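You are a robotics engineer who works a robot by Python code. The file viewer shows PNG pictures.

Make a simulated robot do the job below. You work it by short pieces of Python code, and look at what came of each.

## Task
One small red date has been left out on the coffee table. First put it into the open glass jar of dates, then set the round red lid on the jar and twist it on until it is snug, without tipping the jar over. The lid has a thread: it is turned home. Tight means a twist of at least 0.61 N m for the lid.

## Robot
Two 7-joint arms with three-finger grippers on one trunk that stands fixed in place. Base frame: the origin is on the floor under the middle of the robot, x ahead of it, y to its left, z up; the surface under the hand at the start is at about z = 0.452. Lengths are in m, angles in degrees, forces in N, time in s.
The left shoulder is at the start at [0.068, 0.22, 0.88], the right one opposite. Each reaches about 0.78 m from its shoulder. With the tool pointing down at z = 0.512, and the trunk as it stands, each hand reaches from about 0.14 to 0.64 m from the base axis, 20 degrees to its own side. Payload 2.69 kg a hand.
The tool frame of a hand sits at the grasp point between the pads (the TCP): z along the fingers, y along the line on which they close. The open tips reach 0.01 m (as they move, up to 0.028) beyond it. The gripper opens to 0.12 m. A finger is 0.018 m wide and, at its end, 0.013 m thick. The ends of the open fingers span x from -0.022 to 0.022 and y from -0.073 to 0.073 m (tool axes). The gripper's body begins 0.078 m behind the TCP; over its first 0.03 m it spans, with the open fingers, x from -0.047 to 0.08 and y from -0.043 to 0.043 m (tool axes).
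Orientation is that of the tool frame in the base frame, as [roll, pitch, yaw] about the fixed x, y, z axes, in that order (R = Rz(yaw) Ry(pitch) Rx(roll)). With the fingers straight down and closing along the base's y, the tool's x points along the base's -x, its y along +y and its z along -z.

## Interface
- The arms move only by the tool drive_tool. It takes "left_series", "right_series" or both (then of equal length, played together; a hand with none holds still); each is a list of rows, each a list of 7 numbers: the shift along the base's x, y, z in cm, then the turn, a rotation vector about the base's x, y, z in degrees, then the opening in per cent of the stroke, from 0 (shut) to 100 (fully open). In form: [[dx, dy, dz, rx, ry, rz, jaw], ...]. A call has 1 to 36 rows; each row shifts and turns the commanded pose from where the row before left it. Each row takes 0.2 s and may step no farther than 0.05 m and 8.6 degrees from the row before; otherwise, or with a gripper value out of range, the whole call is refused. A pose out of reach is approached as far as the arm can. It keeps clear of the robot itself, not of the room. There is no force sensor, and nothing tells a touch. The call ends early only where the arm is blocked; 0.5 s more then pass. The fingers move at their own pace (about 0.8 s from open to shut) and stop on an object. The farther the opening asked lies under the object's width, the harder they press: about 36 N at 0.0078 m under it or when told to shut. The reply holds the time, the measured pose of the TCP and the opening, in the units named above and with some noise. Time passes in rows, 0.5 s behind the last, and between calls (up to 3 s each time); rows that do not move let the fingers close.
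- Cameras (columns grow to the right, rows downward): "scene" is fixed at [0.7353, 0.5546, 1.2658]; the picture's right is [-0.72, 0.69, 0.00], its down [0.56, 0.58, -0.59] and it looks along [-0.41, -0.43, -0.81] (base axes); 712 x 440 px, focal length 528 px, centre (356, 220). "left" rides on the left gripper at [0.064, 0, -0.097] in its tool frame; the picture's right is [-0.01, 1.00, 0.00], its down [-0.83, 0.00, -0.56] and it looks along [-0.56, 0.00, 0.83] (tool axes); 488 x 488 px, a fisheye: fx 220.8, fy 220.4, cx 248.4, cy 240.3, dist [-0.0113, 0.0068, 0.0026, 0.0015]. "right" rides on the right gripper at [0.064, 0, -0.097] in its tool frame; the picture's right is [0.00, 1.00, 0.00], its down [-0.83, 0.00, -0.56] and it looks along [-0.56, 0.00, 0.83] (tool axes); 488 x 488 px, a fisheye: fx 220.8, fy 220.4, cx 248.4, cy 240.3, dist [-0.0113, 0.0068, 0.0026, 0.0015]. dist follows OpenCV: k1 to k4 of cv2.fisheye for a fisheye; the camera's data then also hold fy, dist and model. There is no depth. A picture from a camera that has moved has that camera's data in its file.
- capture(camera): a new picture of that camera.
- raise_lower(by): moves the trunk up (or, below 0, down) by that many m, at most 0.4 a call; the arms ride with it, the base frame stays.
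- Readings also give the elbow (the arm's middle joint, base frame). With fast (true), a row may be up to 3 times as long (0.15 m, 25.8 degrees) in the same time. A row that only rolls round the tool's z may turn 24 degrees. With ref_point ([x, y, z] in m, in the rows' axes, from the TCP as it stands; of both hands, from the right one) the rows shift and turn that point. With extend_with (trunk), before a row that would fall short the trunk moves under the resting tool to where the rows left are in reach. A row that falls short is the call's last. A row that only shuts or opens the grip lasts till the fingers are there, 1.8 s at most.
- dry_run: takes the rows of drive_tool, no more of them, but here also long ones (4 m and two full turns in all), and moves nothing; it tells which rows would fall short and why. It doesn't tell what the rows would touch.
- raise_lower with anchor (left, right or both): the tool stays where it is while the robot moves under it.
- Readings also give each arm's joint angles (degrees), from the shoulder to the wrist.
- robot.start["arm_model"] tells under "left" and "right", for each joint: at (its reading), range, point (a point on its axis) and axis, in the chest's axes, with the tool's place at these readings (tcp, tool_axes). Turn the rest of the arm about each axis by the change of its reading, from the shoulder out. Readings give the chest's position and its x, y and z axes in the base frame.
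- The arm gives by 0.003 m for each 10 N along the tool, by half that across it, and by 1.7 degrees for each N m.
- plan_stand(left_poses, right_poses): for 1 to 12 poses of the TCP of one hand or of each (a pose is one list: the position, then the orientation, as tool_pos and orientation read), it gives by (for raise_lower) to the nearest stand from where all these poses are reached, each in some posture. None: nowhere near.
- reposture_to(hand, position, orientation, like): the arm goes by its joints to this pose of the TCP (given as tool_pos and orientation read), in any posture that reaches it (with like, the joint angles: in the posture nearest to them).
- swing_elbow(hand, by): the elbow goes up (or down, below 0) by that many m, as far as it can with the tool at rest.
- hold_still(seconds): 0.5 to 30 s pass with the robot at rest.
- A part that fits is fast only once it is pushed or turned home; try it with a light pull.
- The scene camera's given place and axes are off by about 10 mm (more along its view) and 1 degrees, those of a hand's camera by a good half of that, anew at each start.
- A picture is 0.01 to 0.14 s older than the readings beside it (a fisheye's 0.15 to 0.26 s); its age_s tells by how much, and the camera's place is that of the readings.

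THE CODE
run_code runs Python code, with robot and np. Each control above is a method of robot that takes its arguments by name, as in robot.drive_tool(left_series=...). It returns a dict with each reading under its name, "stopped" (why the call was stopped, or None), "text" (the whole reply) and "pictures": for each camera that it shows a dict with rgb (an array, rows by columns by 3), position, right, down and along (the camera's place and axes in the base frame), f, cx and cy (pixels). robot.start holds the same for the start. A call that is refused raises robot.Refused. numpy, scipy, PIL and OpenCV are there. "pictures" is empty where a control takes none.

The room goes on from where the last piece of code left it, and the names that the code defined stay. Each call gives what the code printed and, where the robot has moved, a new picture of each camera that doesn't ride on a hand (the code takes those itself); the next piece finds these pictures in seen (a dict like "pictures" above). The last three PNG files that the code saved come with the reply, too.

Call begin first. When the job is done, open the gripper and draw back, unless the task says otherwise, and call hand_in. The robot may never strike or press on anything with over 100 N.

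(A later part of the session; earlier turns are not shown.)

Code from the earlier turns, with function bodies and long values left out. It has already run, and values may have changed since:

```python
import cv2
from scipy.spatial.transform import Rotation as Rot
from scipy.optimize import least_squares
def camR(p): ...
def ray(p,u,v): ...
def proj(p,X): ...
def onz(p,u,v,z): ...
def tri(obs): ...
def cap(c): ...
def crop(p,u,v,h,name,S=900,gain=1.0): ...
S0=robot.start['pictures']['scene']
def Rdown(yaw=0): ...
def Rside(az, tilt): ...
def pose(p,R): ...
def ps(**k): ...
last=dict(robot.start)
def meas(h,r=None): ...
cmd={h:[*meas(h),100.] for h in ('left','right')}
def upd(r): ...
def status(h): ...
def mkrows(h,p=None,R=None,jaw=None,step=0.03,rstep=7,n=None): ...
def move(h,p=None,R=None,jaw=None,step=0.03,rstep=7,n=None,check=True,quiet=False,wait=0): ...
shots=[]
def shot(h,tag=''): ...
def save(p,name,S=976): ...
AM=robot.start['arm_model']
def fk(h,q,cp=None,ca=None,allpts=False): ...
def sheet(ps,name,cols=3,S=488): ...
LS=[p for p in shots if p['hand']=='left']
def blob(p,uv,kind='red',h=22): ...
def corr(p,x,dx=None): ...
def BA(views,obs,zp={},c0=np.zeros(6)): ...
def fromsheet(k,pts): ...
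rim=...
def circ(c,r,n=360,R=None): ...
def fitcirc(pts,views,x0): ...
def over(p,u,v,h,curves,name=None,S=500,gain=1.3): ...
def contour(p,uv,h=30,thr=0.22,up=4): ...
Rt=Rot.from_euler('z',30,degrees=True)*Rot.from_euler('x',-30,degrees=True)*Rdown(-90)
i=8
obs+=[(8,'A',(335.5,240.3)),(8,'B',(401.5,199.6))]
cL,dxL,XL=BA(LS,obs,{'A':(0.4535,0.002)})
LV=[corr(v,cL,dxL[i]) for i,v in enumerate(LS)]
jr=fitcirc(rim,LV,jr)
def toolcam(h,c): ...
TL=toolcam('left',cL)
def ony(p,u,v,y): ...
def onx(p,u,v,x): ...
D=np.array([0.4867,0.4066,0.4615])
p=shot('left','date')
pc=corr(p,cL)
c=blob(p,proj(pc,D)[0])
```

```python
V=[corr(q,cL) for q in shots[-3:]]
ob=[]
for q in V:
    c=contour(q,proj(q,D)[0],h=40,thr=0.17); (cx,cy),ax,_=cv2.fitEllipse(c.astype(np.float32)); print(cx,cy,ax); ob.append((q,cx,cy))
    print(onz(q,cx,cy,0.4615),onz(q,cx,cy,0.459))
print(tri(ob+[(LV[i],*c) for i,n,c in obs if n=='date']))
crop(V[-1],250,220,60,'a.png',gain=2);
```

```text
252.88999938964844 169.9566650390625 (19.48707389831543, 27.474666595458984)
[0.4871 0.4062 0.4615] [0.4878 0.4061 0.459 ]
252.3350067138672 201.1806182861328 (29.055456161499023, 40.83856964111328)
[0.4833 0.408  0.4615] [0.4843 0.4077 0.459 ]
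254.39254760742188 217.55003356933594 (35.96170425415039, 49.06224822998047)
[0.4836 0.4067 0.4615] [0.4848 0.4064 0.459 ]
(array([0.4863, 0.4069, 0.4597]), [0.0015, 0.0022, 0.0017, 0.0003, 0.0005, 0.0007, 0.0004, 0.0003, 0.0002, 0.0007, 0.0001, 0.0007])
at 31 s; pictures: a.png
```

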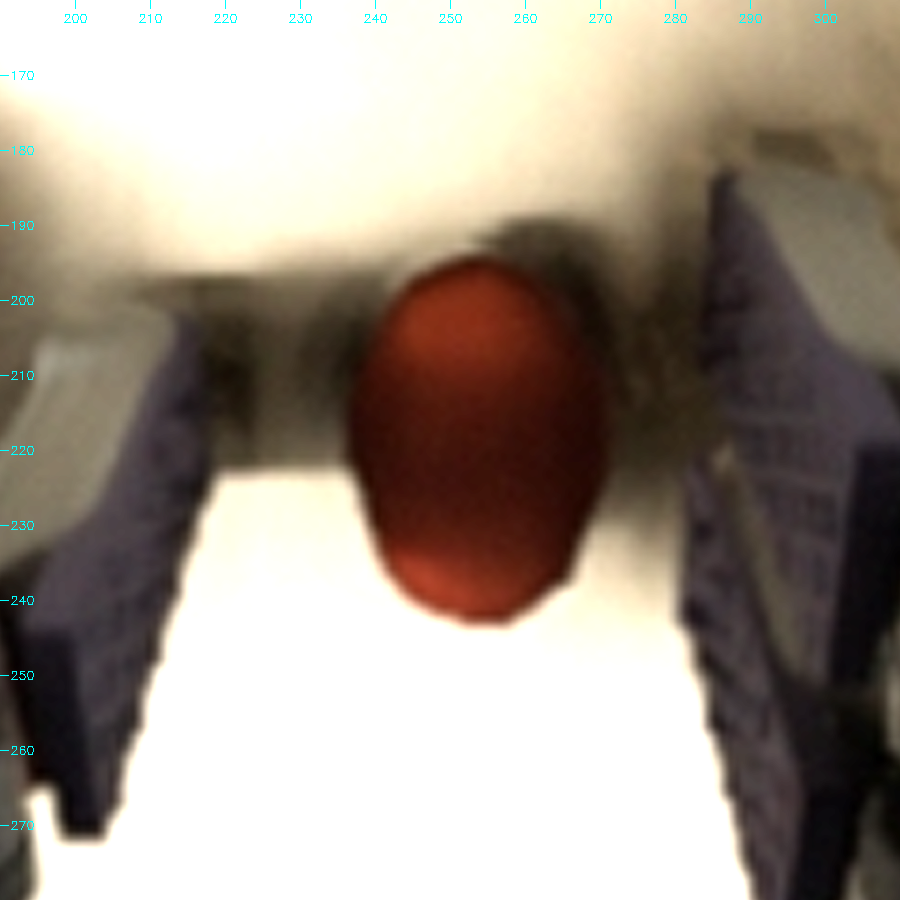

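```python
move('left',[0.4858,0.4068,0.483],n=1)
move('left',jaw=13,n=1,wait=2)
p1=shot('left','grip')
move('left',[0.4858,0.4068,0.51],step=0.01)
p2=shot('left','grip')
sheet([crop(q,250,220,70,None,S=700,gain=1.5) for q in (p1,p2)],'a.png',cols=2,S=700)
```

```text
left pos [0.486  0.406  0.4815] ori [-180.0, -0.1, 162.7] w 0.0414 err mm [ 0.2 -0.8 -1.5] deg [ 0.03  0.1  -0.3 ] q [131.7, 4.6, -34.3, 70.9, 54.5, -42.6, -72.7]
left pos [0.4861 0.4059 0.4817] ori [-180.0, -0.1, 162.7] w 0.0219 err mm [ 0.3 -0.9 -1.3] deg [ 0.03  0.1  -0.3 ] q [131.7, 4.6, -34.3, 70.9, 54.5, -42.6, -72.7]
left pos [0.4837 0.4074 0.5099] ori [-180.0, -0.1, 162.7] w 0.0219 err mm [-2.1  0.6 -0.1] deg [ 0.03  0.1  -0.3 ] q [136.5, 3.9, -35.2, 75.0, 53.1, -43.6, -73.4]
at 34 s; pictures: scene, a.png
```

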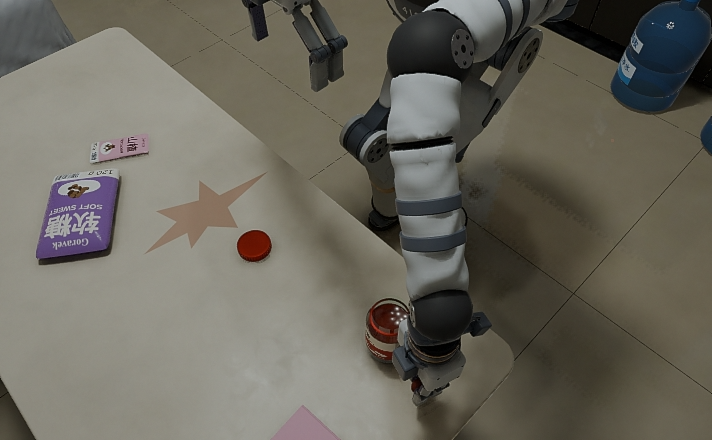

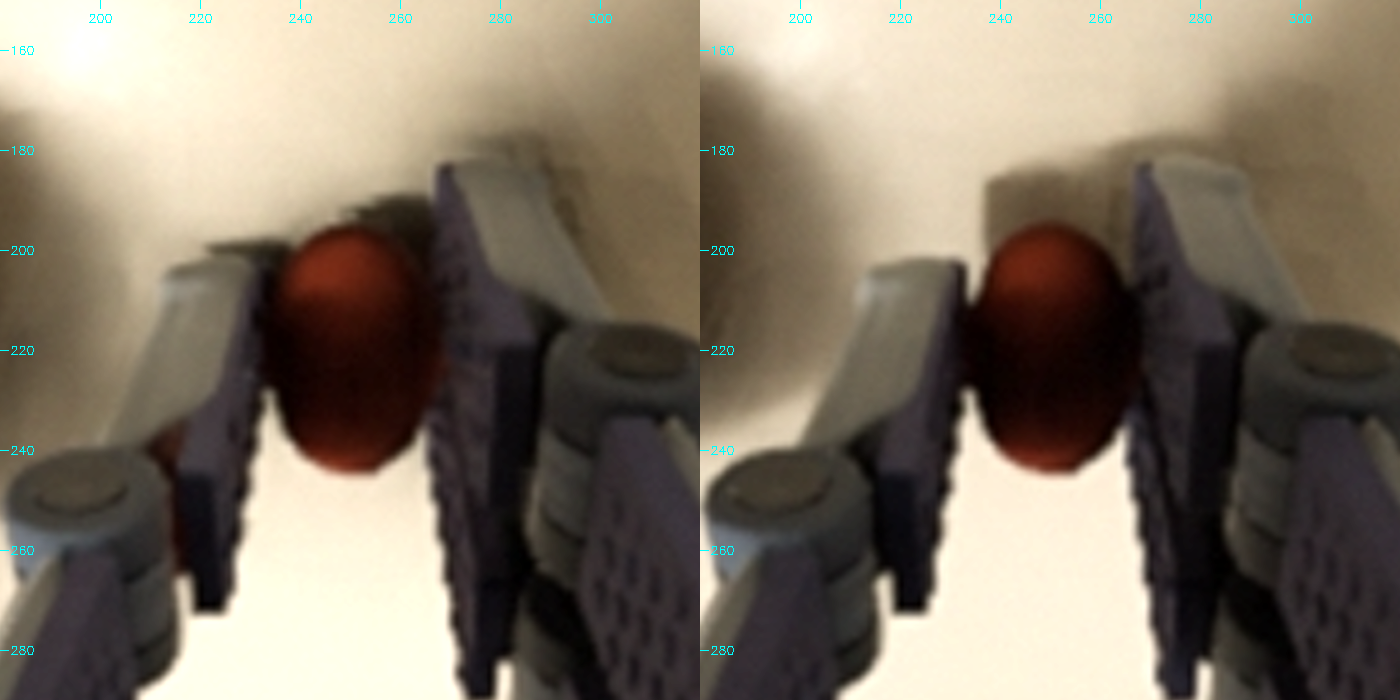

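```python
move('left',[0.4858,0.4068,0.615],step=0.02)
move('left',[0.4588,0.3154,0.615],step=0.015)
move('left',[0.4588,0.3154,0.591],step=0.008,wait=2)
p=shot('left','over');pc=corr(p,cL)
over(pc,250,210,90,[circ(jr[:3],jr[3]),circ([jr[0],jr[1],0.557],0.027)],'a.png',S=900);
```

```text
left pos [0.4847 0.406  0.6161] ori [-179.9, -0.1, 162.7] w 0.0219 err mm [-1.1 -0.8  1.1] deg [-0.07  0.13 -0.3 ] q [150.4, -1.1, -41.5, 82.5, 48.9, -52.9, -72.4]
left pos [0.4562 0.3157 0.6159] ori [-180.0, -0.1, 162.8] w 0.0219 err mm [-2.6  0.3  0.9] deg [ 0.03  0.1  -0.2 ] q [157.9, -14.3, -34.1, 100.5, 54.3, -45.6, -71.4]
left pos [0.4585 0.3157 0.591 ] ori [-179.9, -0.1, 162.7] w 0.0219 err mm [-0.3  0.3  0. ] deg [-0.07  0.13 -0.3 ] q [154.8, -12.6, -32.4, 99.4, 55.5, -42.4, -72.2]
at 39 s; pictures: scene, a.png
```

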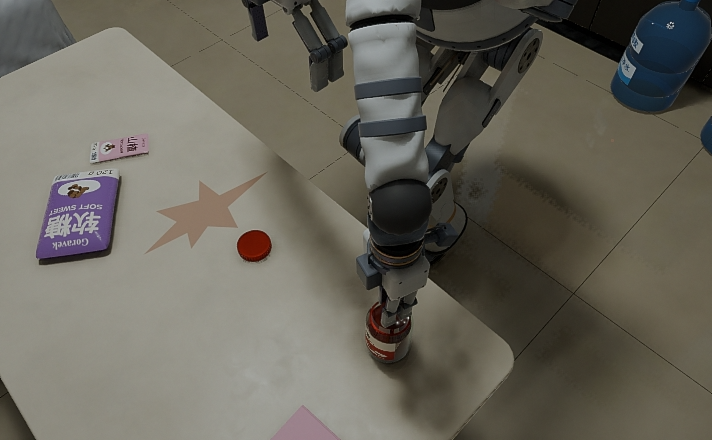

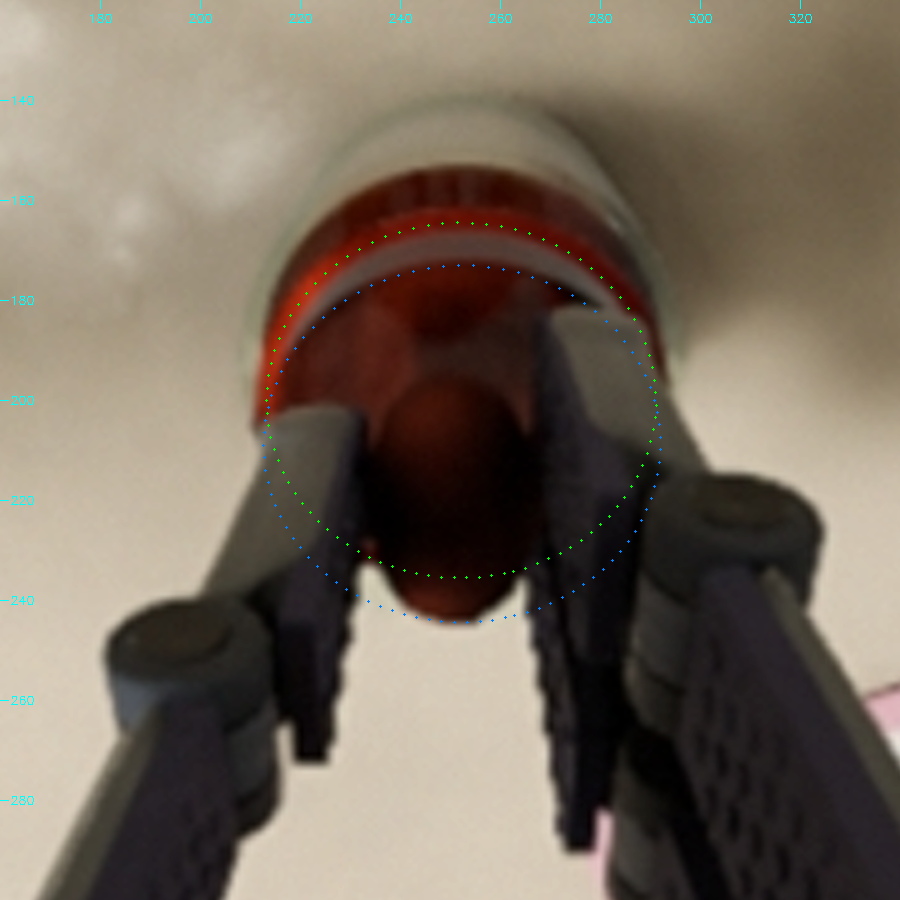

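```python
move('left',[0.4585,0.3154,0.5885],n=1)
move('left',jaw=30,n=1,wait=3)
move('left',[0.4585,0.3154,0.63],step=0.015)
move('left',[0.50,0.3154,0.64],jaw=100,wait=3)
p=shot('left','in');pc=corr(p,cL)
over(pc,*proj(pc,jr[:3])[0],70,[circ(jr[:3],jr[3]),circ([jr[0],jr[1],0.557],0.027)],'a.png',S=900,gain=1.6);
```

```text
left pos [0.4575 0.3142 0.5885] ori [-179.9, -0.1, 162.8] w 0.0219 err mm [-1.  -1.2  0. ] deg [-0.07  0.12 -0.2 ] q [154.5, -12.6, -32.1, 99.5, 55.7, -41.9, -72.3]
left pos [0.4576 0.3142 0.5888] ori [-179.9, -0.1, 163.0] w 0.0353 err mm [-0.9 -1.2  0.3] deg [-0.07  0.12  0.  ] q [154.6, -12.6, -32.1, 99.6, 55.8, -41.8, -72.2]
left pos [0.4573 0.3161 0.6293] ori [-179.8, -0.1, 163.0] w 0.0353 err mm [-1.2  0.7 -0.7] deg [-0.16  0.15  0.  ] q [159.8, -14.2, -34.0, 100.6, 52.2, -46.6, -69.8]
left pos [0.4997 0.3151 0.6409] ori [-180.0, -0.1, 162.9] w 0.1201 err mm [-0.3 -0.3  0.9] deg [ 0.03  0.1  -0.1 ] q [156.1, -13.3, -36.3, 88.1, 48.3, -53.4, -62.1]
at 43 s; pictures: scene, a.png
```

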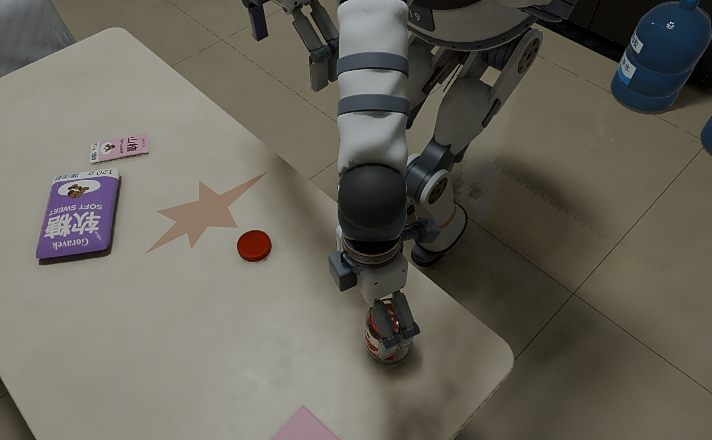

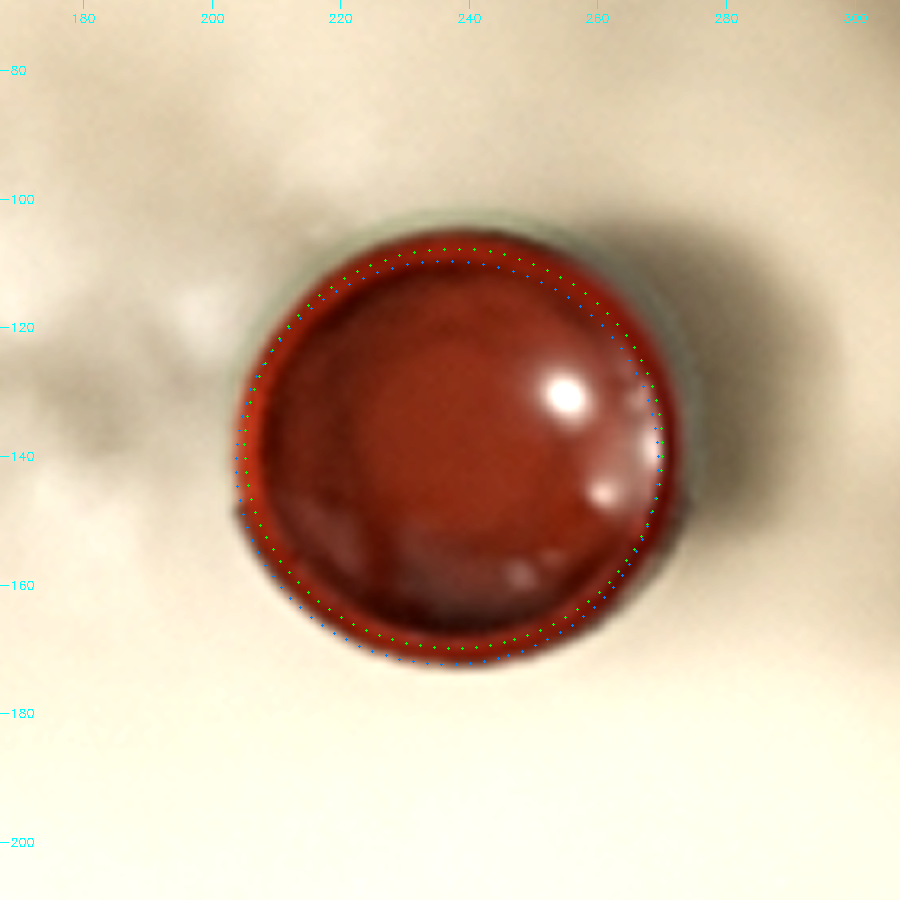

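```python
save(p,'a.png')
move('left',[0.43,0.42,0.63],Rt)
move('left',[0.412,0.395,0.545],Rt,wait=3)
p=shot('left','side');pc=corr(p,cL)
u,v=proj(pc,[jr[0],jr[1],0.51])[0]
sheet([crop(LS[8],u,v,70,None,S=800,gain=1.8),crop(pc,u,v,70,None,S=800,gain=1.8)],'b.png',cols=2,S=800)
save(p,'c.png')
```

```text
left pos [0.4283 0.4213 0.627 ] ori [-180.0, 30.1, 120.0] w 0.1201 err mm [-1.7  1.3 -3. ] deg [-0.09 -0.05 -0.  ] q [168.5, 34.8, -29.3, 91.7, 39.8, -49.3, -135.0]
left pos [0.4098 0.3949 0.5444] ori [-179.8, 30.1, 120.2] w 0.1201 err mm [-2.2 -0.1 -0.6] deg [-0.17  0.1   0.1 ] q [158.6, 41.8, -19.3, 95.3, 43.4, -36.4, -143.6]
at 47 s; pictures: scene, a.png, b.png, c.png
```

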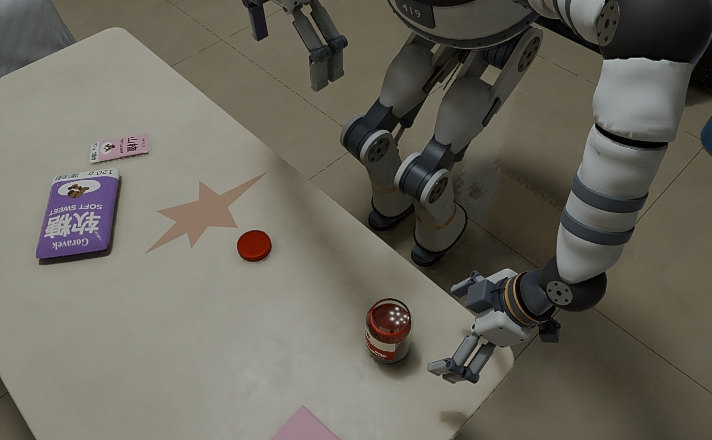

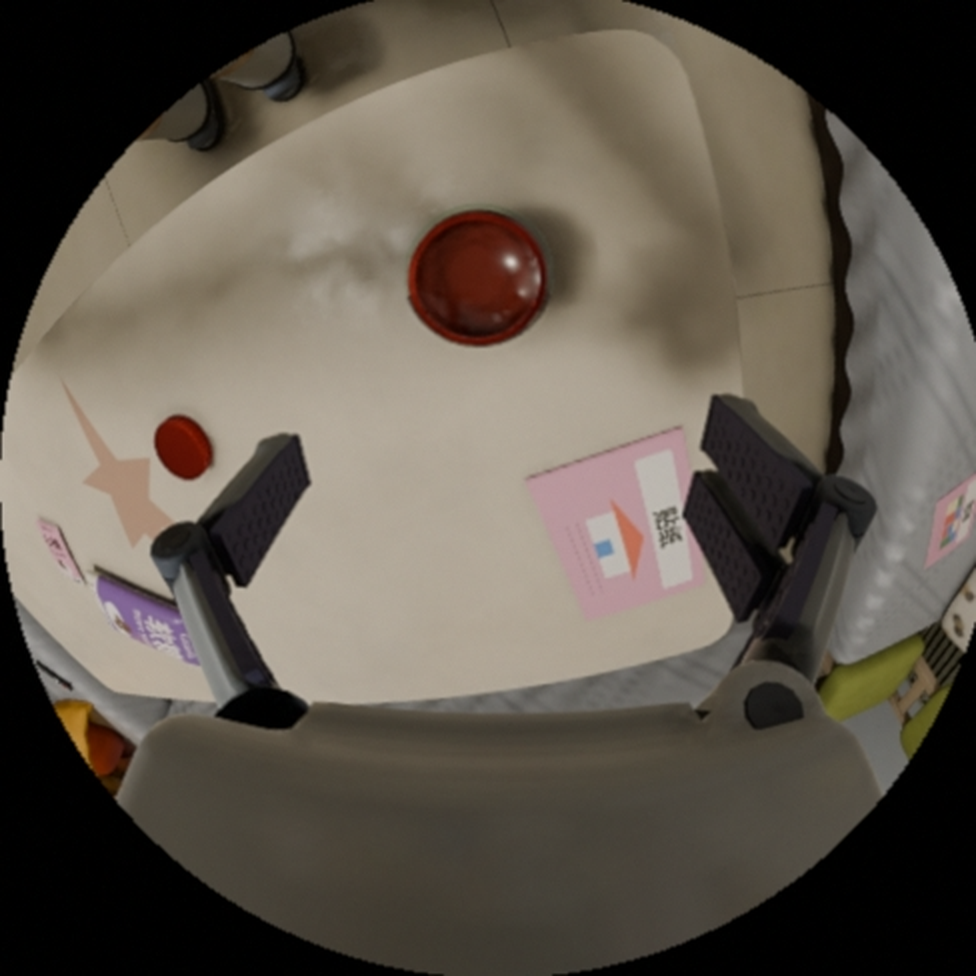

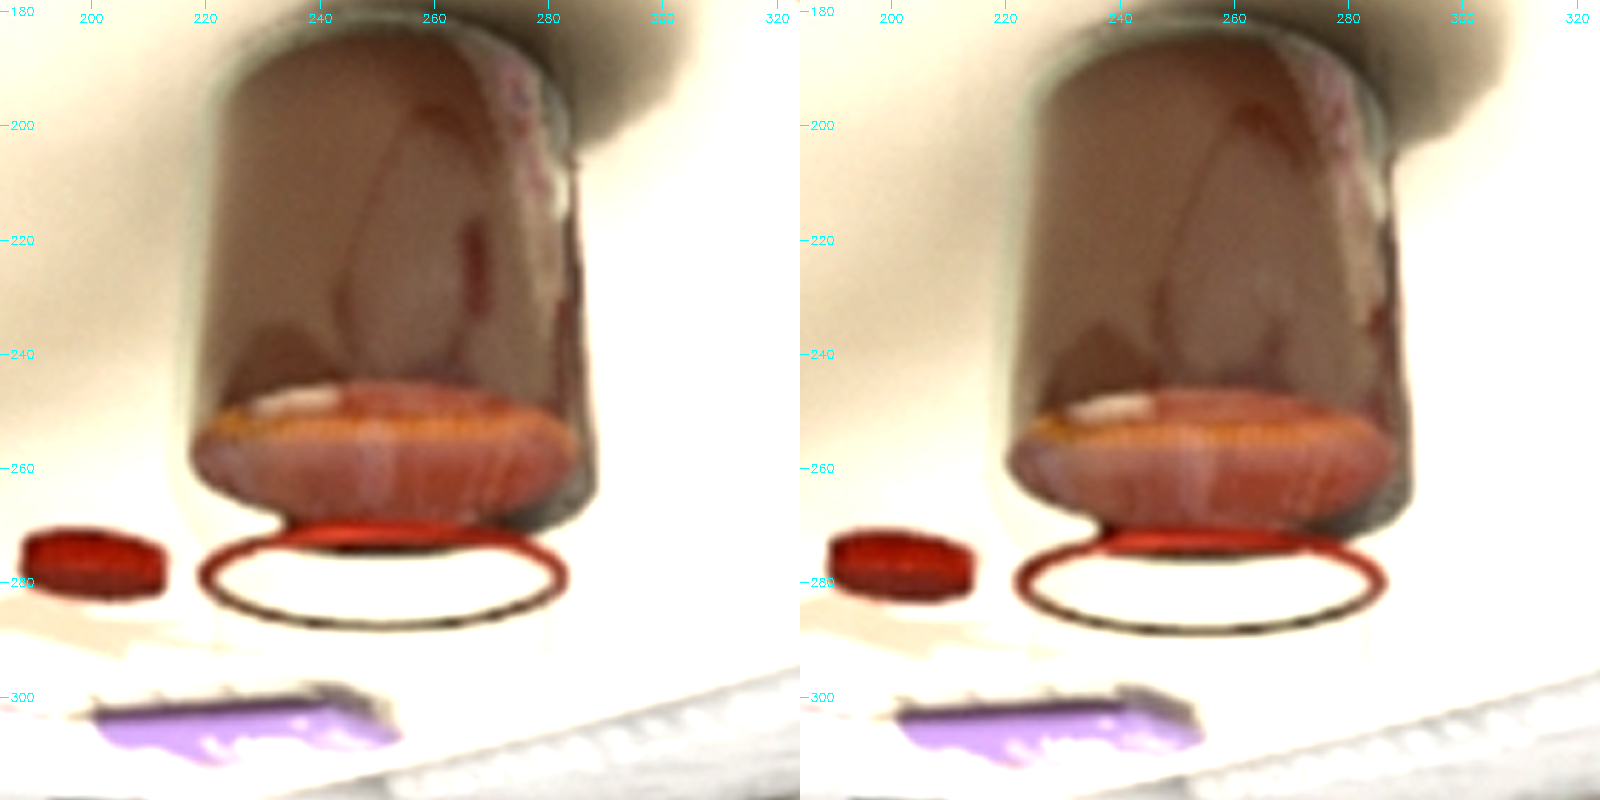

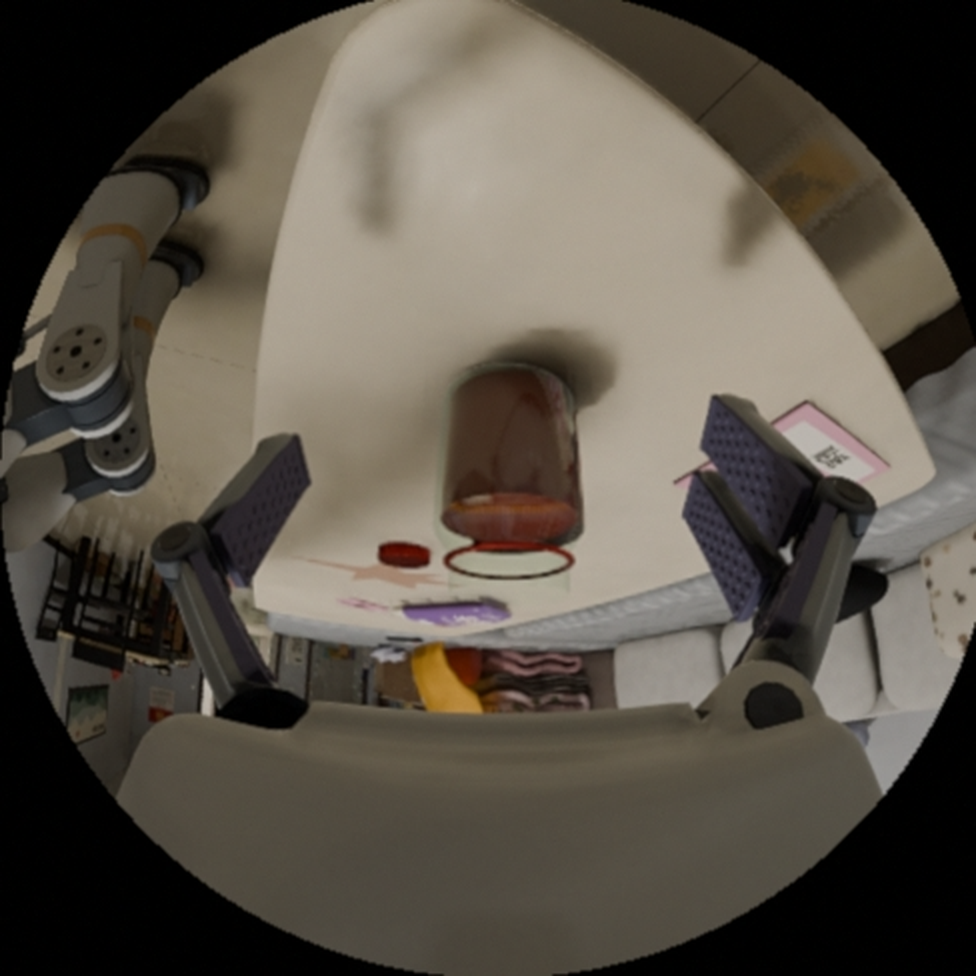

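```python
move('left',[0.42,0.41,0.64],Rt)
move('left',[0.47,0.33,0.66],Rdown(0))
def dry(h,ways,jaw=None):
    sv=list(cmd[h]); rows=[]
    for p,R in ways:
        r,t=mkrows(h,p,R,jaw,n=1); rows+=r; cmd[h]=t
    cmd[h]=sv
    return robot.dry_run(**{h+'_series':rows})['text']
for y in [0,-45,45,90]:
    print(y,dry('left',[([0.5,0.2,0.64],Rdown(y)),([0.5,0.1,0.58],Rdown(y)),([0.5,0.019,0.55],Rdown(y)),([0.5,0.019,0.48],Rdown(y))]))
def ik(h,p,R,q0,cp=None,ca=None,w=0.002):
    rg=np.array(AM[h]['range'])
    def res(q):
        P,Q=fk(h,q,cp,ca); return np.r_[(P-p)*1000,(Q*R.inv()).as_rotvec(degrees=True)*3,w*(q-q0)]
    s=least_squares(res,np.clip(q0,rg[:,0]+.01,rg[:,1]-.01),bounds=(rg[:,0],rg[:,1])); return s.x,np.linalg.norm(s.fun[:6])
q0=np.array(last['left_joint angles'])
print(ik('left',np.array([0.5,0.019,0.48]),Rdown(0),q0))
print(ik('left',np.array([0.5,0.019,0.55]),Rdown(0),q0))
```

```text
left pos [0.4177 0.408  0.639 ] ori [180.0, 30.0, 120.2] w 0.1201 err mm [-2.3 -2.  -1. ] deg [ 0.  -0.   0.2] q [169.7, 28.6, -34.2, 97.5, 48.0, -51.1, -140.7]
left pos [0.4679 0.3286 0.6602] ori [179.8, -0.2, -179.8] w 0.1201 err mm [-2.1 -1.4  0.2] deg [0.2 0.2 0.2] q [157.0, -17.6, -43.1, 96.6, 56.2, -56.2, -54.6]
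0 left hand would fall short: row 2 (row 2: the arm would meet the other arm; short by 0.088 m and 0.0 degrees; no clear posture reaches the last pose from here; it does with the tool turned by [-15.0, 0.0, 0.0] degrees about the base axes; with extend_with the robot looks for a place from which the rows are in reach)
-45 left hand would fall short: row 2 (row 2: the arm would meet the other arm; short by 0.078 m and 0.0 degrees; no clear posture reaches the last pose from here; it does with the tool turned by [-30.0, 0.0, 0.0] degrees about the base axes; with extend_with the robot looks for a place from which the rows are in reach)
45 left hand would fall short: row 2, 3 (row 2: the arm would meet the other arm; short by 0.115 m and 0.0 degrees; no clear posture reaches the last pose from here; it does with the tool turned by [-15.0, 0.0, 0.0] degrees about the base axes; with extend_with the robot looks for a place from which the rows are in reach)
90 left hand would fall short: row 2, 3 (row 2: the arm would meet the other arm; short by 0.106 m and 0.0 degrees; the last pose is in reach with the trunk moved by 0.05 m; with extend_with the robot looks for a place from which the rows are in reach)
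(array([133.8123, -23.    ,   7.205 ,  61.7448,  -5.4426, -37.3964,
        28.1489]), np.float64(0.0006596533784198741))
(array([146.9316, -23.    ,   9.9434,  70.693 ,  -0.8141, -40.3055,
        25.5582]), np.float64(0.0005751600544548033))
at 51 s; pictures: scene
```

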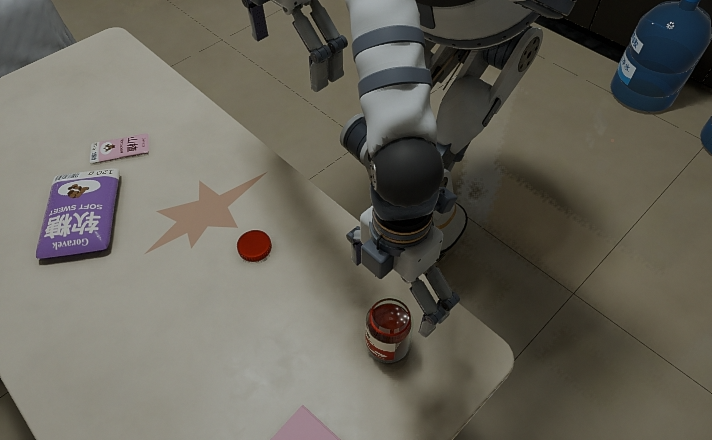

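```python
move('right',[0.40,-0.28,0.74],Rdown(0),step=0.04,wait=2)
shot('right','cal')
for y in [0,-45,45,90]:
    print(y,dry('left',[([0.5,0.2,0.64],Rdown(y)),([0.5,0.1,0.58],Rdown(y)),([0.5,0.019,0.55],Rdown(y)),([0.5,0.019,0.475],Rdown(y))]))
```

```text
right pos [ 0.401  -0.2822  0.7384] ori [179.8, 0.0, 179.9] w 0.1199 err mm [ 1.  -2.2 -1.6] deg [ 0.2 -0.  -0.1] q [144.2, 64.9, 81.9, 115.5, 102.3, 95.5, -129.4]
0 every row is in reach
-45 every row is in reach
45 left hand would fall short: row 3 (row 3: the arm would meet the robot's body; short by 0.005 m and 0.0 degrees; another posture of the arm reaches the last pose; with extend_with the robot looks for a place from which the rows are in reach)
90 every row is in reach
at 53 s; pictures: scene
```

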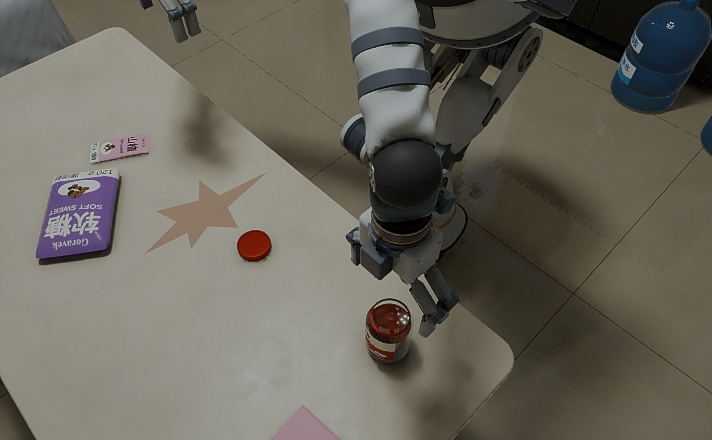

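```python
print('knee',tri([(S0,438,188),(LV[8],36.5,176.5)]))
print('edge',[onz(LV[1],*uv,0.452) for uv in [(50,107),(100,88),(200,66),(260,64)]])
r=upd(robot.raise_lower(by=-0.07,anchor='both'));print(r['text'])
status('left');status('right')
p=shot('left','knee');save(p,'a.png')
```

```text
knee (array([0.112 , 0.1473, 0.3899]), [0.0078, 0.0078])
edge [array([0.3204, 0.0167, 0.452 ]), array([0.3221, 0.1441, 0.452 ]), array([0.3215, 0.313 , 0.452 ]), array([0.3222, 0.396 , 0.452 ])]
time_s: 54.9
left_tool_pos: [0.4684, 0.3287, 0.6581]
left_orientation: [179.9, -0.1, -179.8]
left_width: 0.1201
left_joint angles: [168.2, -20.8, -47.9, 98.8, 53.0, -64.5, -54.9]
left_elbow: [0.3085, 0.1365, 0.9789]
right_tool_pos: [0.399, -0.2828, 0.7407]
right_orientation: [180.0, 0.0, -180.0]
right_width: 0.1199
right_joint angles: [153.6, 63.7, 89.0, 113.3, 109.4, 105.3, -127.9]
right_elbow: [0.2182, -0.4666, 0.8812]
trunk travel left (down, up): [-0.18, 0.258]
chest position: [0.0655, 0.0006, 0.827]
chest axes: [[0.7866, 0.0, -0.6175], [0.0, 1.0, 0.0], [0.6175, 0.0, 0.7866]]
left pos [0.4684 0.3287 0.6581] ori [179.9, -0.1, -179.8] w 0.1201 err mm [-1.6 -1.3 -1.9] deg [0.1 0.1 0.2] q [168.2, -20.8, -47.9, 98.8, 53.0, -64.5, -54.9]
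right pos [ 0.399  -0.2828  0.7407] ori [180.0, 0.0, -180.0] w 0.1199 err mm [-1.  -2.8  0.7] deg [0. 0. 0.] q [153.6, 63.7, 89.0, 113.3, 109.4, 105.3, -127.9]
at 55 s; pictures: scene, a.png
```

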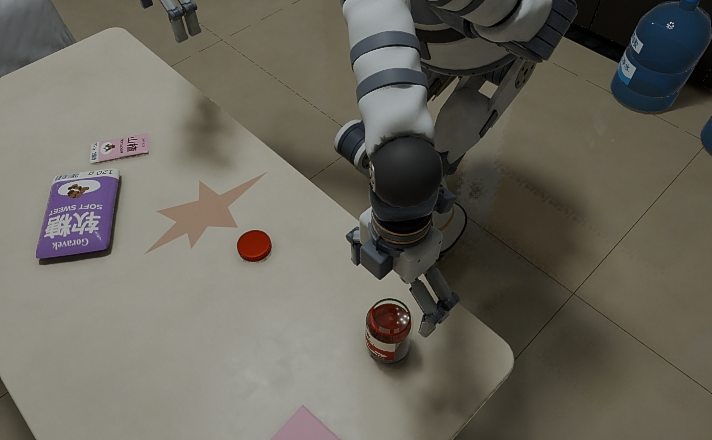

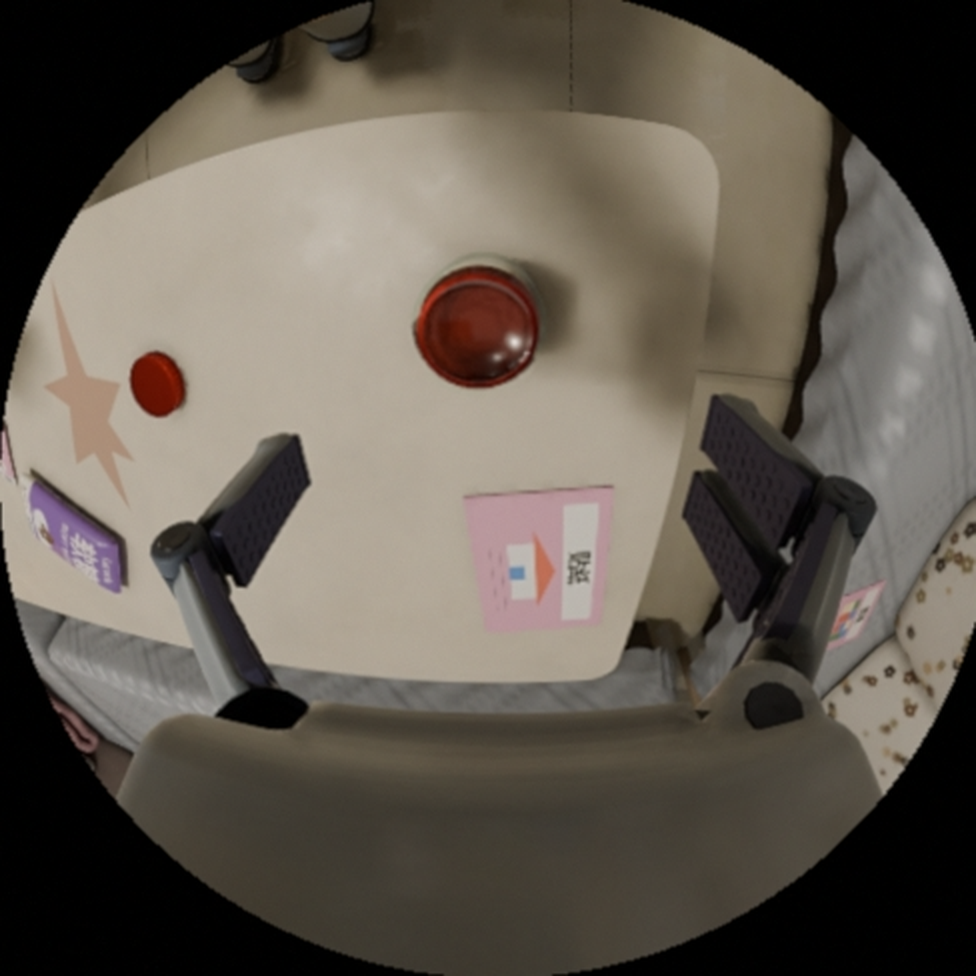

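```python
for y in [0,-45,45,90]:
    print(y,dry('left',[([0.5,0.2,0.62],Rdown(y)),([0.5,0.1,0.58],Rdown(y)),([0.5,0.019,0.55],Rdown(y)),([0.5,0.019,0.475],Rdown(y))]))
```

```text
0 left hand would fall short: row 1, 2, 3, 4 (row 1: joint 1, 2 at its end (1 is at the shoulder); short by 0.103 m and 0.0 degrees; another posture of the arm reaches the last pose; with extend_with the robot looks for a place from which the rows are in reach)
-45 left hand would fall short: row 1, 2, 3, 4 (row 1: joint 1, 2 at its end (1 is at the shoulder); short by 0.104 m and 33.0 degrees; another posture of the arm reaches the last pose; with extend_with the robot looks for a place from which the rows are in reach)
45 left hand would fall short: row 1, 2, 3, 4 (row 1: joint 1, 2 at its end (1 is at the shoulder); short by 0.104 m and 33.0 degrees; another posture of the arm reaches the last pose; with extend_with the robot looks for a place from which the rows are in reach)
90 left hand would fall short: row 1, 2, 3, 4 (row 1: joint 1, 2 at its end (1 is at the shoulder); short by 0.098 m and 62.0 degrees; another posture of the arm reaches the last pose; with extend_with the robot looks for a place from which the rows are in reach)
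at 55 s; pictures: scene
```

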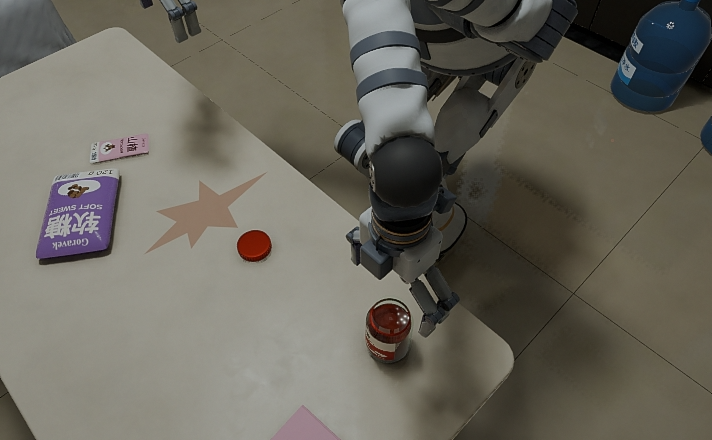

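```python
def chest(by):
    k=by/-0.07
    cp=np.array([0.052,0.001,0.8918])+k*np.array([0.0135,0,-0.0648]); a=np.radians(33.96+k*4.18)
    return cp,np.array([[np.cos(a),0,-np.sin(a)],[0,1,0],[np.sin(a),0,np.cos(a)]])
def margin(h,q):
    rg=np.array(AM[h]['range']); return np.minimum(q-rg[:,0],rg[:,1]-q)
for by in [0,-0.07,-0.14,-0.2]:
    cp,ca=chest(by)
    for nm,P in [('lid',[0.5,0.019,0.48]),('jar',[0.458,0.315,0.575]),('jarhi',[0.458,0.315,0.64])]:
        q,e=ik('left',np.array(P),Rdown(0),np.array([125,30,50,85,-70,-70,30.]),cp,ca)
        print(by,nm,np.round(q),round(e,2),fk('left',q,cp,ca,True)[3])
    for az,t in [(50,15),(70,15),(90,15),(70,25)]:
        q,e=ik('right',np.array([0.458,0.315,0.49]),Rside(az,t),np.array([110,0,80,50,0,0,0.]),cp,ca)
        print('   R',az,t,np.round(q),round(e,2),fk('right',q,cp,ca,True)[3])
```

```text
0 lid [120.   0.  54.  62. -76. -57.  59.] 0.0 [0.3578 0.1997 0.8424]
0 jar [141.  54.  50.  98. -83. -62.  39.] 0.0 [0.2542 0.4443 0.9171]
0 jarhi [148.  57.  53. 101. -79. -72.  38.] 0.0 [0.2387 0.4518 0.9394]
   R 50 15 [ 72. -23.  90.  38. -64.  20. 113.] 10.8 [ 0.2262 -0.0794  0.6776]
   R 70 15 [ 78. -23.  90.  28.  14. -14.  34.] 9.68 [ 0.2459 -0.0794  0.6946]
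   R 90 15 [ 83. -23.  90.  22. -20. -30.  64.] 33.25 [ 0.262  -0.0794  0.7113]
   R 70 25 [ 81. -23.  90.  32. -57.  -7. 107.] 4.12 [ 0.257  -0.0794  0.7058]
-0.07 lid [133.   5.  58.  75. -75. -61.  65.] 0.0 [0.3735 0.2227 0.8251]
-0.07 jar [152.  59.  55. 104. -82. -74.  40.] 0.0 [0.2416 0.4601 0.8673]
-0.07 jarhi [159.  60.  59. 104. -76. -83.  39.] 0.0 [0.2322 0.4611 0.8868]
   R 50 15 [ 60. -23. 120.  58. -32.  18.  42.] 0.0 [ 0.1915 -0.0829  0.5804]
   R 70 15 [ 84. -14.  94.  54.  23.   3.  24.] 0.0 [ 0.282  -0.1224  0.6251]
   R 90 15 [ 93. -23.  90.  25. -21. -35.  71.] 2.77 [ 0.2907 -0.0794  0.6656]
   R 70 25 [ 93. -14.  87.  57.  33.  14.  26.] 0.0 [ 0.3049 -0.1192  0.6547]
-0.14 lid [145.   8.  62.  83. -73. -66.  68.] 0.0 [0.3809 0.2396 0.8013]
-0.14 jar [161.  63.  62. 107. -78. -85.  41.] 0.0 [0.2362 0.4685 0.813 ]
-0.14 jarhi [168.  61.  66. 103. -72. -94.  39.] 0.0 [0.2335 0.4633 0.8349]
   R 50 15 [ 69. -19. 114.  75. -20.  34.  37.] 0.0 [ 0.2232 -0.0981  0.5159]
   R 70 15 [ 91. -10.  99.  72.  21.  17.  26.] 0.0 [ 0.3077 -0.1434  0.564 ]
   R 90 15 [116. -15.  66.  53.  25. -20.  57.] 0.0 [ 0.3547 -0.1202  0.6609]
   R 70 25 [100. -11.  94.  73.  31.  28.  28.] 0.0 [ 0.3316 -0.1362  0.5999]
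-0.2 lid [155.  11.  65.  87. -69. -71.  69.] 0.0 [0.3829 0.2501 0.7772]
-0.2 jar [169.  63.  68. 107. -74. -94.  41.] 0.0 [0.2383 0.47   0.7681]
-0.2 jarhi [ 170.   61.   79.  100.  -70. -105.   41.] 0.0 [0.2454 0.4617 0.7809]
   R 50 15 [ 78. -19. 111.  84. -14.  46.  37.] 0.0 [ 0.2552 -0.0993  0.472 ]
   R 70 15 [ 98.  -8. 101.  82.  21.  27.  29.] 0.0 [ 0.3321 -0.149   0.5224]
   R 90 15 [129. -11.  68.  67.  33. -13.  55.] 0.0 [ 0.3816 -0.1373  0.6465]
   R 70 25 [108. -10.  98.  81.  33.  37.  30.] 0.0 [ 0.3541 -0.1398  0.5619]
at 55 s; pictures: none, as the robot has not moved
```

```python
def repost(h,P,R,like):
    r=upd(robot.reposture_to(hand=h,position=[float(x) for x in P],orientation=[float(x) for x in R.as_euler('xyz',degrees=True)],like=[float(x) for x in like]))
    print('stopped',r['stopped'])
    cmd[h]=[np.array(P,float),R,cmd[h][2]]; status(h); return r
move('left',[0.46,0.43,0.69],Rdown(0))
P=np.array([0.46,0.42,0.69])
q,e=ik('left',P,Rdown(0),np.array([159,60,59,104,-76,-83,39.]));print(q,e)
r=repost('left',P,Rdown(0),q);print(r['text'])
for y in [0,-45,45,90]:
    print(y,dry('left',[([0.5,0.2,0.62],Rdown(y)),([0.5,0.1,0.58],Rdown(y)),([0.5,0.019,0.55],Rdown(y)),([0.5,0.019,0.475],Rdown(y))]))
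```

```text
left pos [0.4594 0.4278 0.689 ] ori [-179.9, -0.1, -179.8] w 0.1201 err mm [-0.6 -2.2 -1. ] deg [-0.1  0.1  0.2] q [164.6, -8.5, -61.0, 88.0, 51.4, -73.0, -64.0]
[165.4395  67.3305  59.9065  89.1395 -76.6036 -94.8405  18.7113] 5.930210596967085e-05
stopped None
left pos [0.4599 0.4199 0.6905] ori [-180.0, 0.2, 179.9] w 0.1201 err mm [-0.1 -0.1  0.5] deg [-0.  -0.2 -0.1] q [162.7, 68.0, 63.7, 89.2, -77.8, -95.9, 18.9]
time_s: 59.6
left_tool_pos: [0.4599, 0.4199, 0.6905]
left_orientation: [-180.0, 0.2, 179.9]
left_width: 0.1201
left_joint angles: [162.7, 68.0, 63.7, 89.2, -77.8, -95.9, 18.9]
left_elbow: [0.1989, 0.4818, 0.8744]
right_tool_pos: [0.399, -0.2828, 0.7402]
right_orientation: [180.0, 0.0, -180.0]
right_width: 0.1199
right_joint angles: [153.9, 63.6, 89.2, 113.2, 109.7, 105.6, -127.8]
right_elbow: [0.2239, -0.4707, 0.8797]
trunk travel left (down, up): [-0.18, 0.258]
chest position: [0.0664, 0.0001, 0.8238]
chest axes: [[0.7847, 0.0, -0.6199], [0.0, 1.0, 0.0], [0.6199, 0.0, 0.7847]]
0 every row is in reach
-45 every row is in reach
45 every row is in reach
90 every row is in reach
at 60 s; pictures: scene
```

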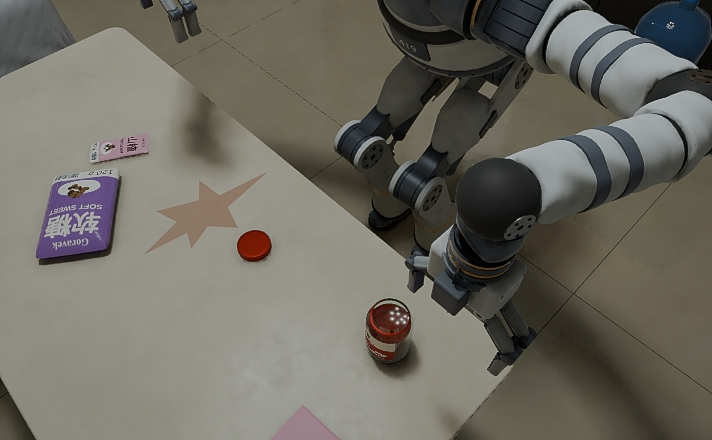

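```python
move('left',[0.5,0.2,0.66],Rdown(0),step=0.04)
move('left',[0.5,0.06,0.56],Rdown(0),step=0.04)
lidv=[]
for pos,y in [([0.5,0.019,0.53],-80),([0.5,0.019,0.53],80),([0.5,0.019,0.52],0)]:
    move('left',pos,Rdown(y),wait=3,rstep=8); lidv.append(shot('left','lid'))
sheet([crop(q,250,205,70,None,S=550,gain=1.4) for q in lidv],'a.png',S=550)
```

```text
left pos [0.4998 0.2009 0.6604] ori [180.0, 0.0, 179.9] w 0.1201 err mm [-0.2  0.9  0.4] deg [ 0.  -0.  -0.1] q [152.4, 39.9, 69.8, 93.7, -72.2, -84.8, 49.6]
left pos [0.5039 0.0575 0.5601] ori [-179.9, 0.0, 179.8] w 0.1201 err mm [ 3.9 -2.5  0.1] deg [-0.1  0.  -0.2] q [137.0, 16.8, 69.7, 84.1, -79.2, -73.5, 64.0]
left pos [0.5011 0.0177 0.5294] ori [179.9, -0.4, 100.2] w 0.1201 err mm [ 1.1 -1.3 -0.6] deg [ 0.41 -0.03  0.2 ] q [131.2, 9.8, 71.7, 77.9, -83.1, -73.6, -13.2]
left pos [0.5009 0.02   0.5312] ori [179.8, -0.1, -99.9] w 0.1201 err mm [0.9 1.  1.2] deg [-0.06  0.21  0.1 ] q [136.8, 8.5, 64.5, 78.7, -75.9, -68.4, 145.6]
left pos [0.5011 0.0197 0.5211] ori [-179.8, -0.1, -179.9] w 0.1201 err mm [1.1 0.7 1.1] deg [-0.2  0.1  0.1] q [132.5, 9.4, 67.9, 78.2, -80.7, -70.0, 66.4]
at 73 s; pictures: scene, a.png
```

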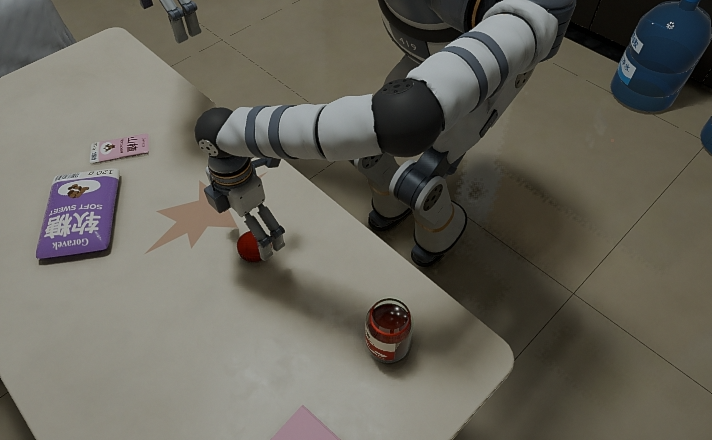

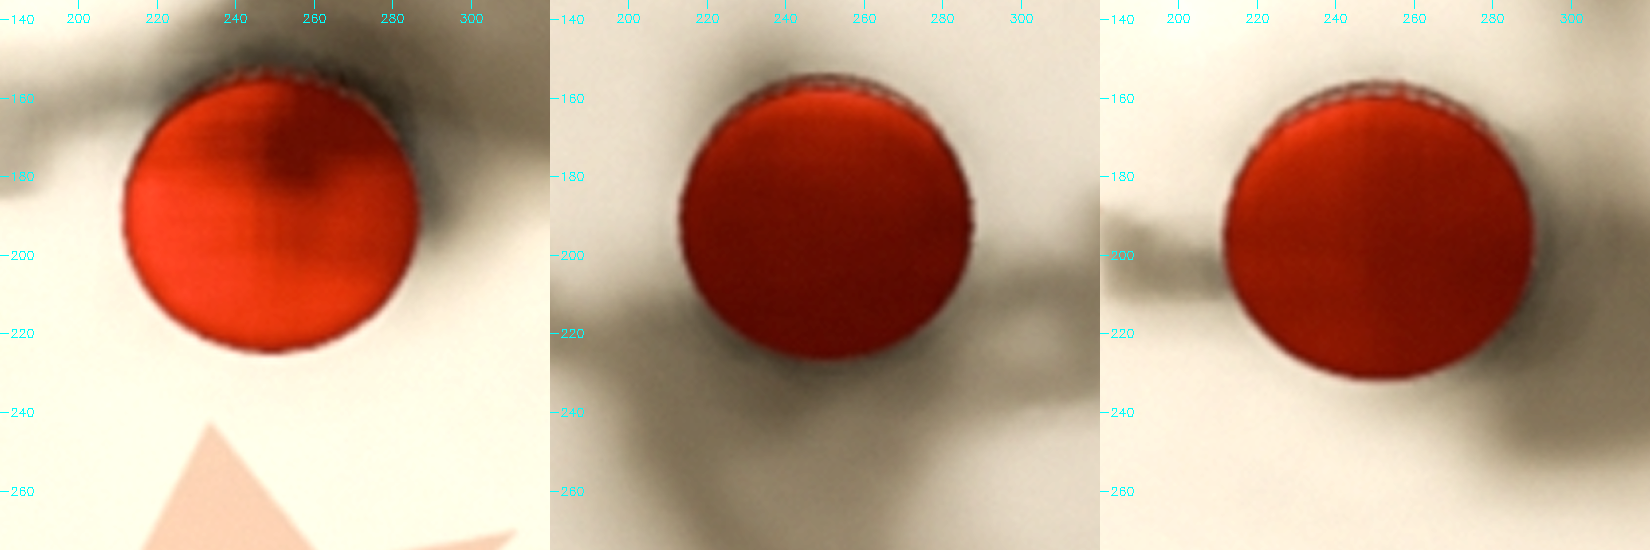

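```python
def contour2(p,uv,h=60,up=4):
    im=p['rgb'].astype(np.float32); u,v=int(round(uv[0])),int(round(uv[1]))
    M=np.array([[1/up,0,u-h],[0,1/up,v-h]],float)
    o=cv2.warpAffine(im,M,(2*h*up,2*h*up),flags=cv2.INTER_CUBIC|cv2.WARP_INVERSE_MAP)
    f=(o[...,0]-o[...,1])/(o[...,0]+o[...,1]+10)
    m=cv2.morphologyEx((f>0.2).astype(np.uint8),cv2.MORPH_CLOSE,np.ones((13,13),np.uint8))
    cs,_=cv2.findContours(m,cv2.RETR_EXTERNAL,cv2.CHAIN_APPROX_NONE)
    cs=[c for c in cs if cv2.pointPolygonTest(c,(h*up,h*up),False)>=0]
    return cs[0][:,0,:]/up+[u-h,v-h]
def silres(O,Dd,x):
    zs=np.linspace(x[2],x[3],9)
    d=[np.hypot(*((O+Dd*((z-O[:,2])/Dd[:,2])[:,None])[:,:2]-x[:2]).T) for z in zs]
    return np.min(d,0)-x[4]
def raysof(p,c):
    r=[ray(p,*a) for a in c]; return np.array([a[0] for a in r]),np.array([a[1] for a in r])
OO=[];DD=[]
for q in lidv:
    qc=corr(q,cL); c=contour2(qc,(250,192))[::12]; O,Dd=raysof(qc,c); OO.append(O);DD.append(Dd)
    s=least_squares(lambda x:silres(O,Dd,[x[0],x[1],0.452,0.466,x[2]])*1000,[0.5,0.02,0.03]);print(s.x,np.std(s.fun))
O=np.vstack(OO);Dd=np.vstack(DD)
s=least_squares(lambda x:silres(O,Dd,x)*1000,[0.5,0.02,0.452,0.466,0.03]);print(s.x,np.std(s.fun))
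lid=s.x
crop(LS[8],200,277,25,'a.png',gain=1.5)
over(LV[8],200,277,25,[circ([lid[0],lid[1],0.452],lid[4]),circ([lid[0],lid[1],0.467],lid[4])],'a.png',S=800);
```

```text
[0.4977 0.0205 0.03  ] 0.26910520288444656
[0.4991 0.0179 0.03  ] 0.2778720646328825
[0.4993 0.0204 0.0298] 0.5305786695074607
[0.4991 0.0196 0.4533 0.463  0.0307] 0.879106543559527
at 73 s; pictures: a.png
```

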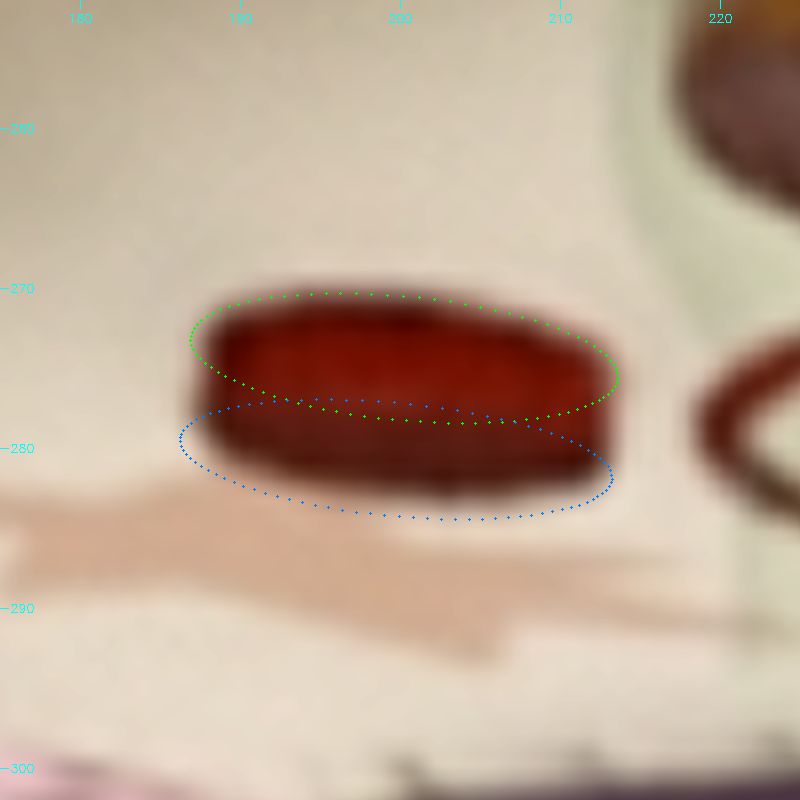

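```python
move('left',[0.4985,0.0196,0.495],Rdown(0),jaw=68,step=0.012,wait=2)
move('left',[0.4985,0.0196,0.4805],step=0.005,wait=2)
p=shot('left','lid')
def lid_in_tool(p,z0,z1,T=None):
    T=T or TL
    q=dict(T); q['rgb']=p['rgb']
    c=contour2(q,(250,215),h=80)[::8]
    O,Dd=raysof(q,c)
    s=least_squares(lambda x:silres(O,Dd,[x[0],x[1],z0,z1,x[2]])*1000,[0,0,0.03],loss='soft_l1',f_scale=0.3);print(s.x,np.median(np.abs(s.fun))); return s.x,q
x,q=lid_in_tool(p,0.016,0.029)
over(q,250,215,90,[circ([x[0],x[1],0.016],x[2]),circ([x[0],x[1],0.029],x[2])],'a.png',S=900);
```

```text
left pos [0.4975 0.0213 0.4948] ori [-179.9, -0.2, -179.9] w 0.082 err mm [-1.   1.7 -0.2] deg [-0.1  0.2  0.1] q [128.3, 9.0, 67.7, 76.4, -83.9, -68.5, 66.3]
left pos [0.498  0.0211 0.4801] ori [-179.9, -0.1, -179.9] w 0.082 err mm [-0.5  1.5 -0.4] deg [-0.1  0.1  0.1] q [126.9, 8.3, 66.6, 75.2, -84.5, -66.9, 66.1]
[-0.0016 -0.0002  0.0304] 0.28687984821498813
at 76 s; pictures: scene, a.png
```

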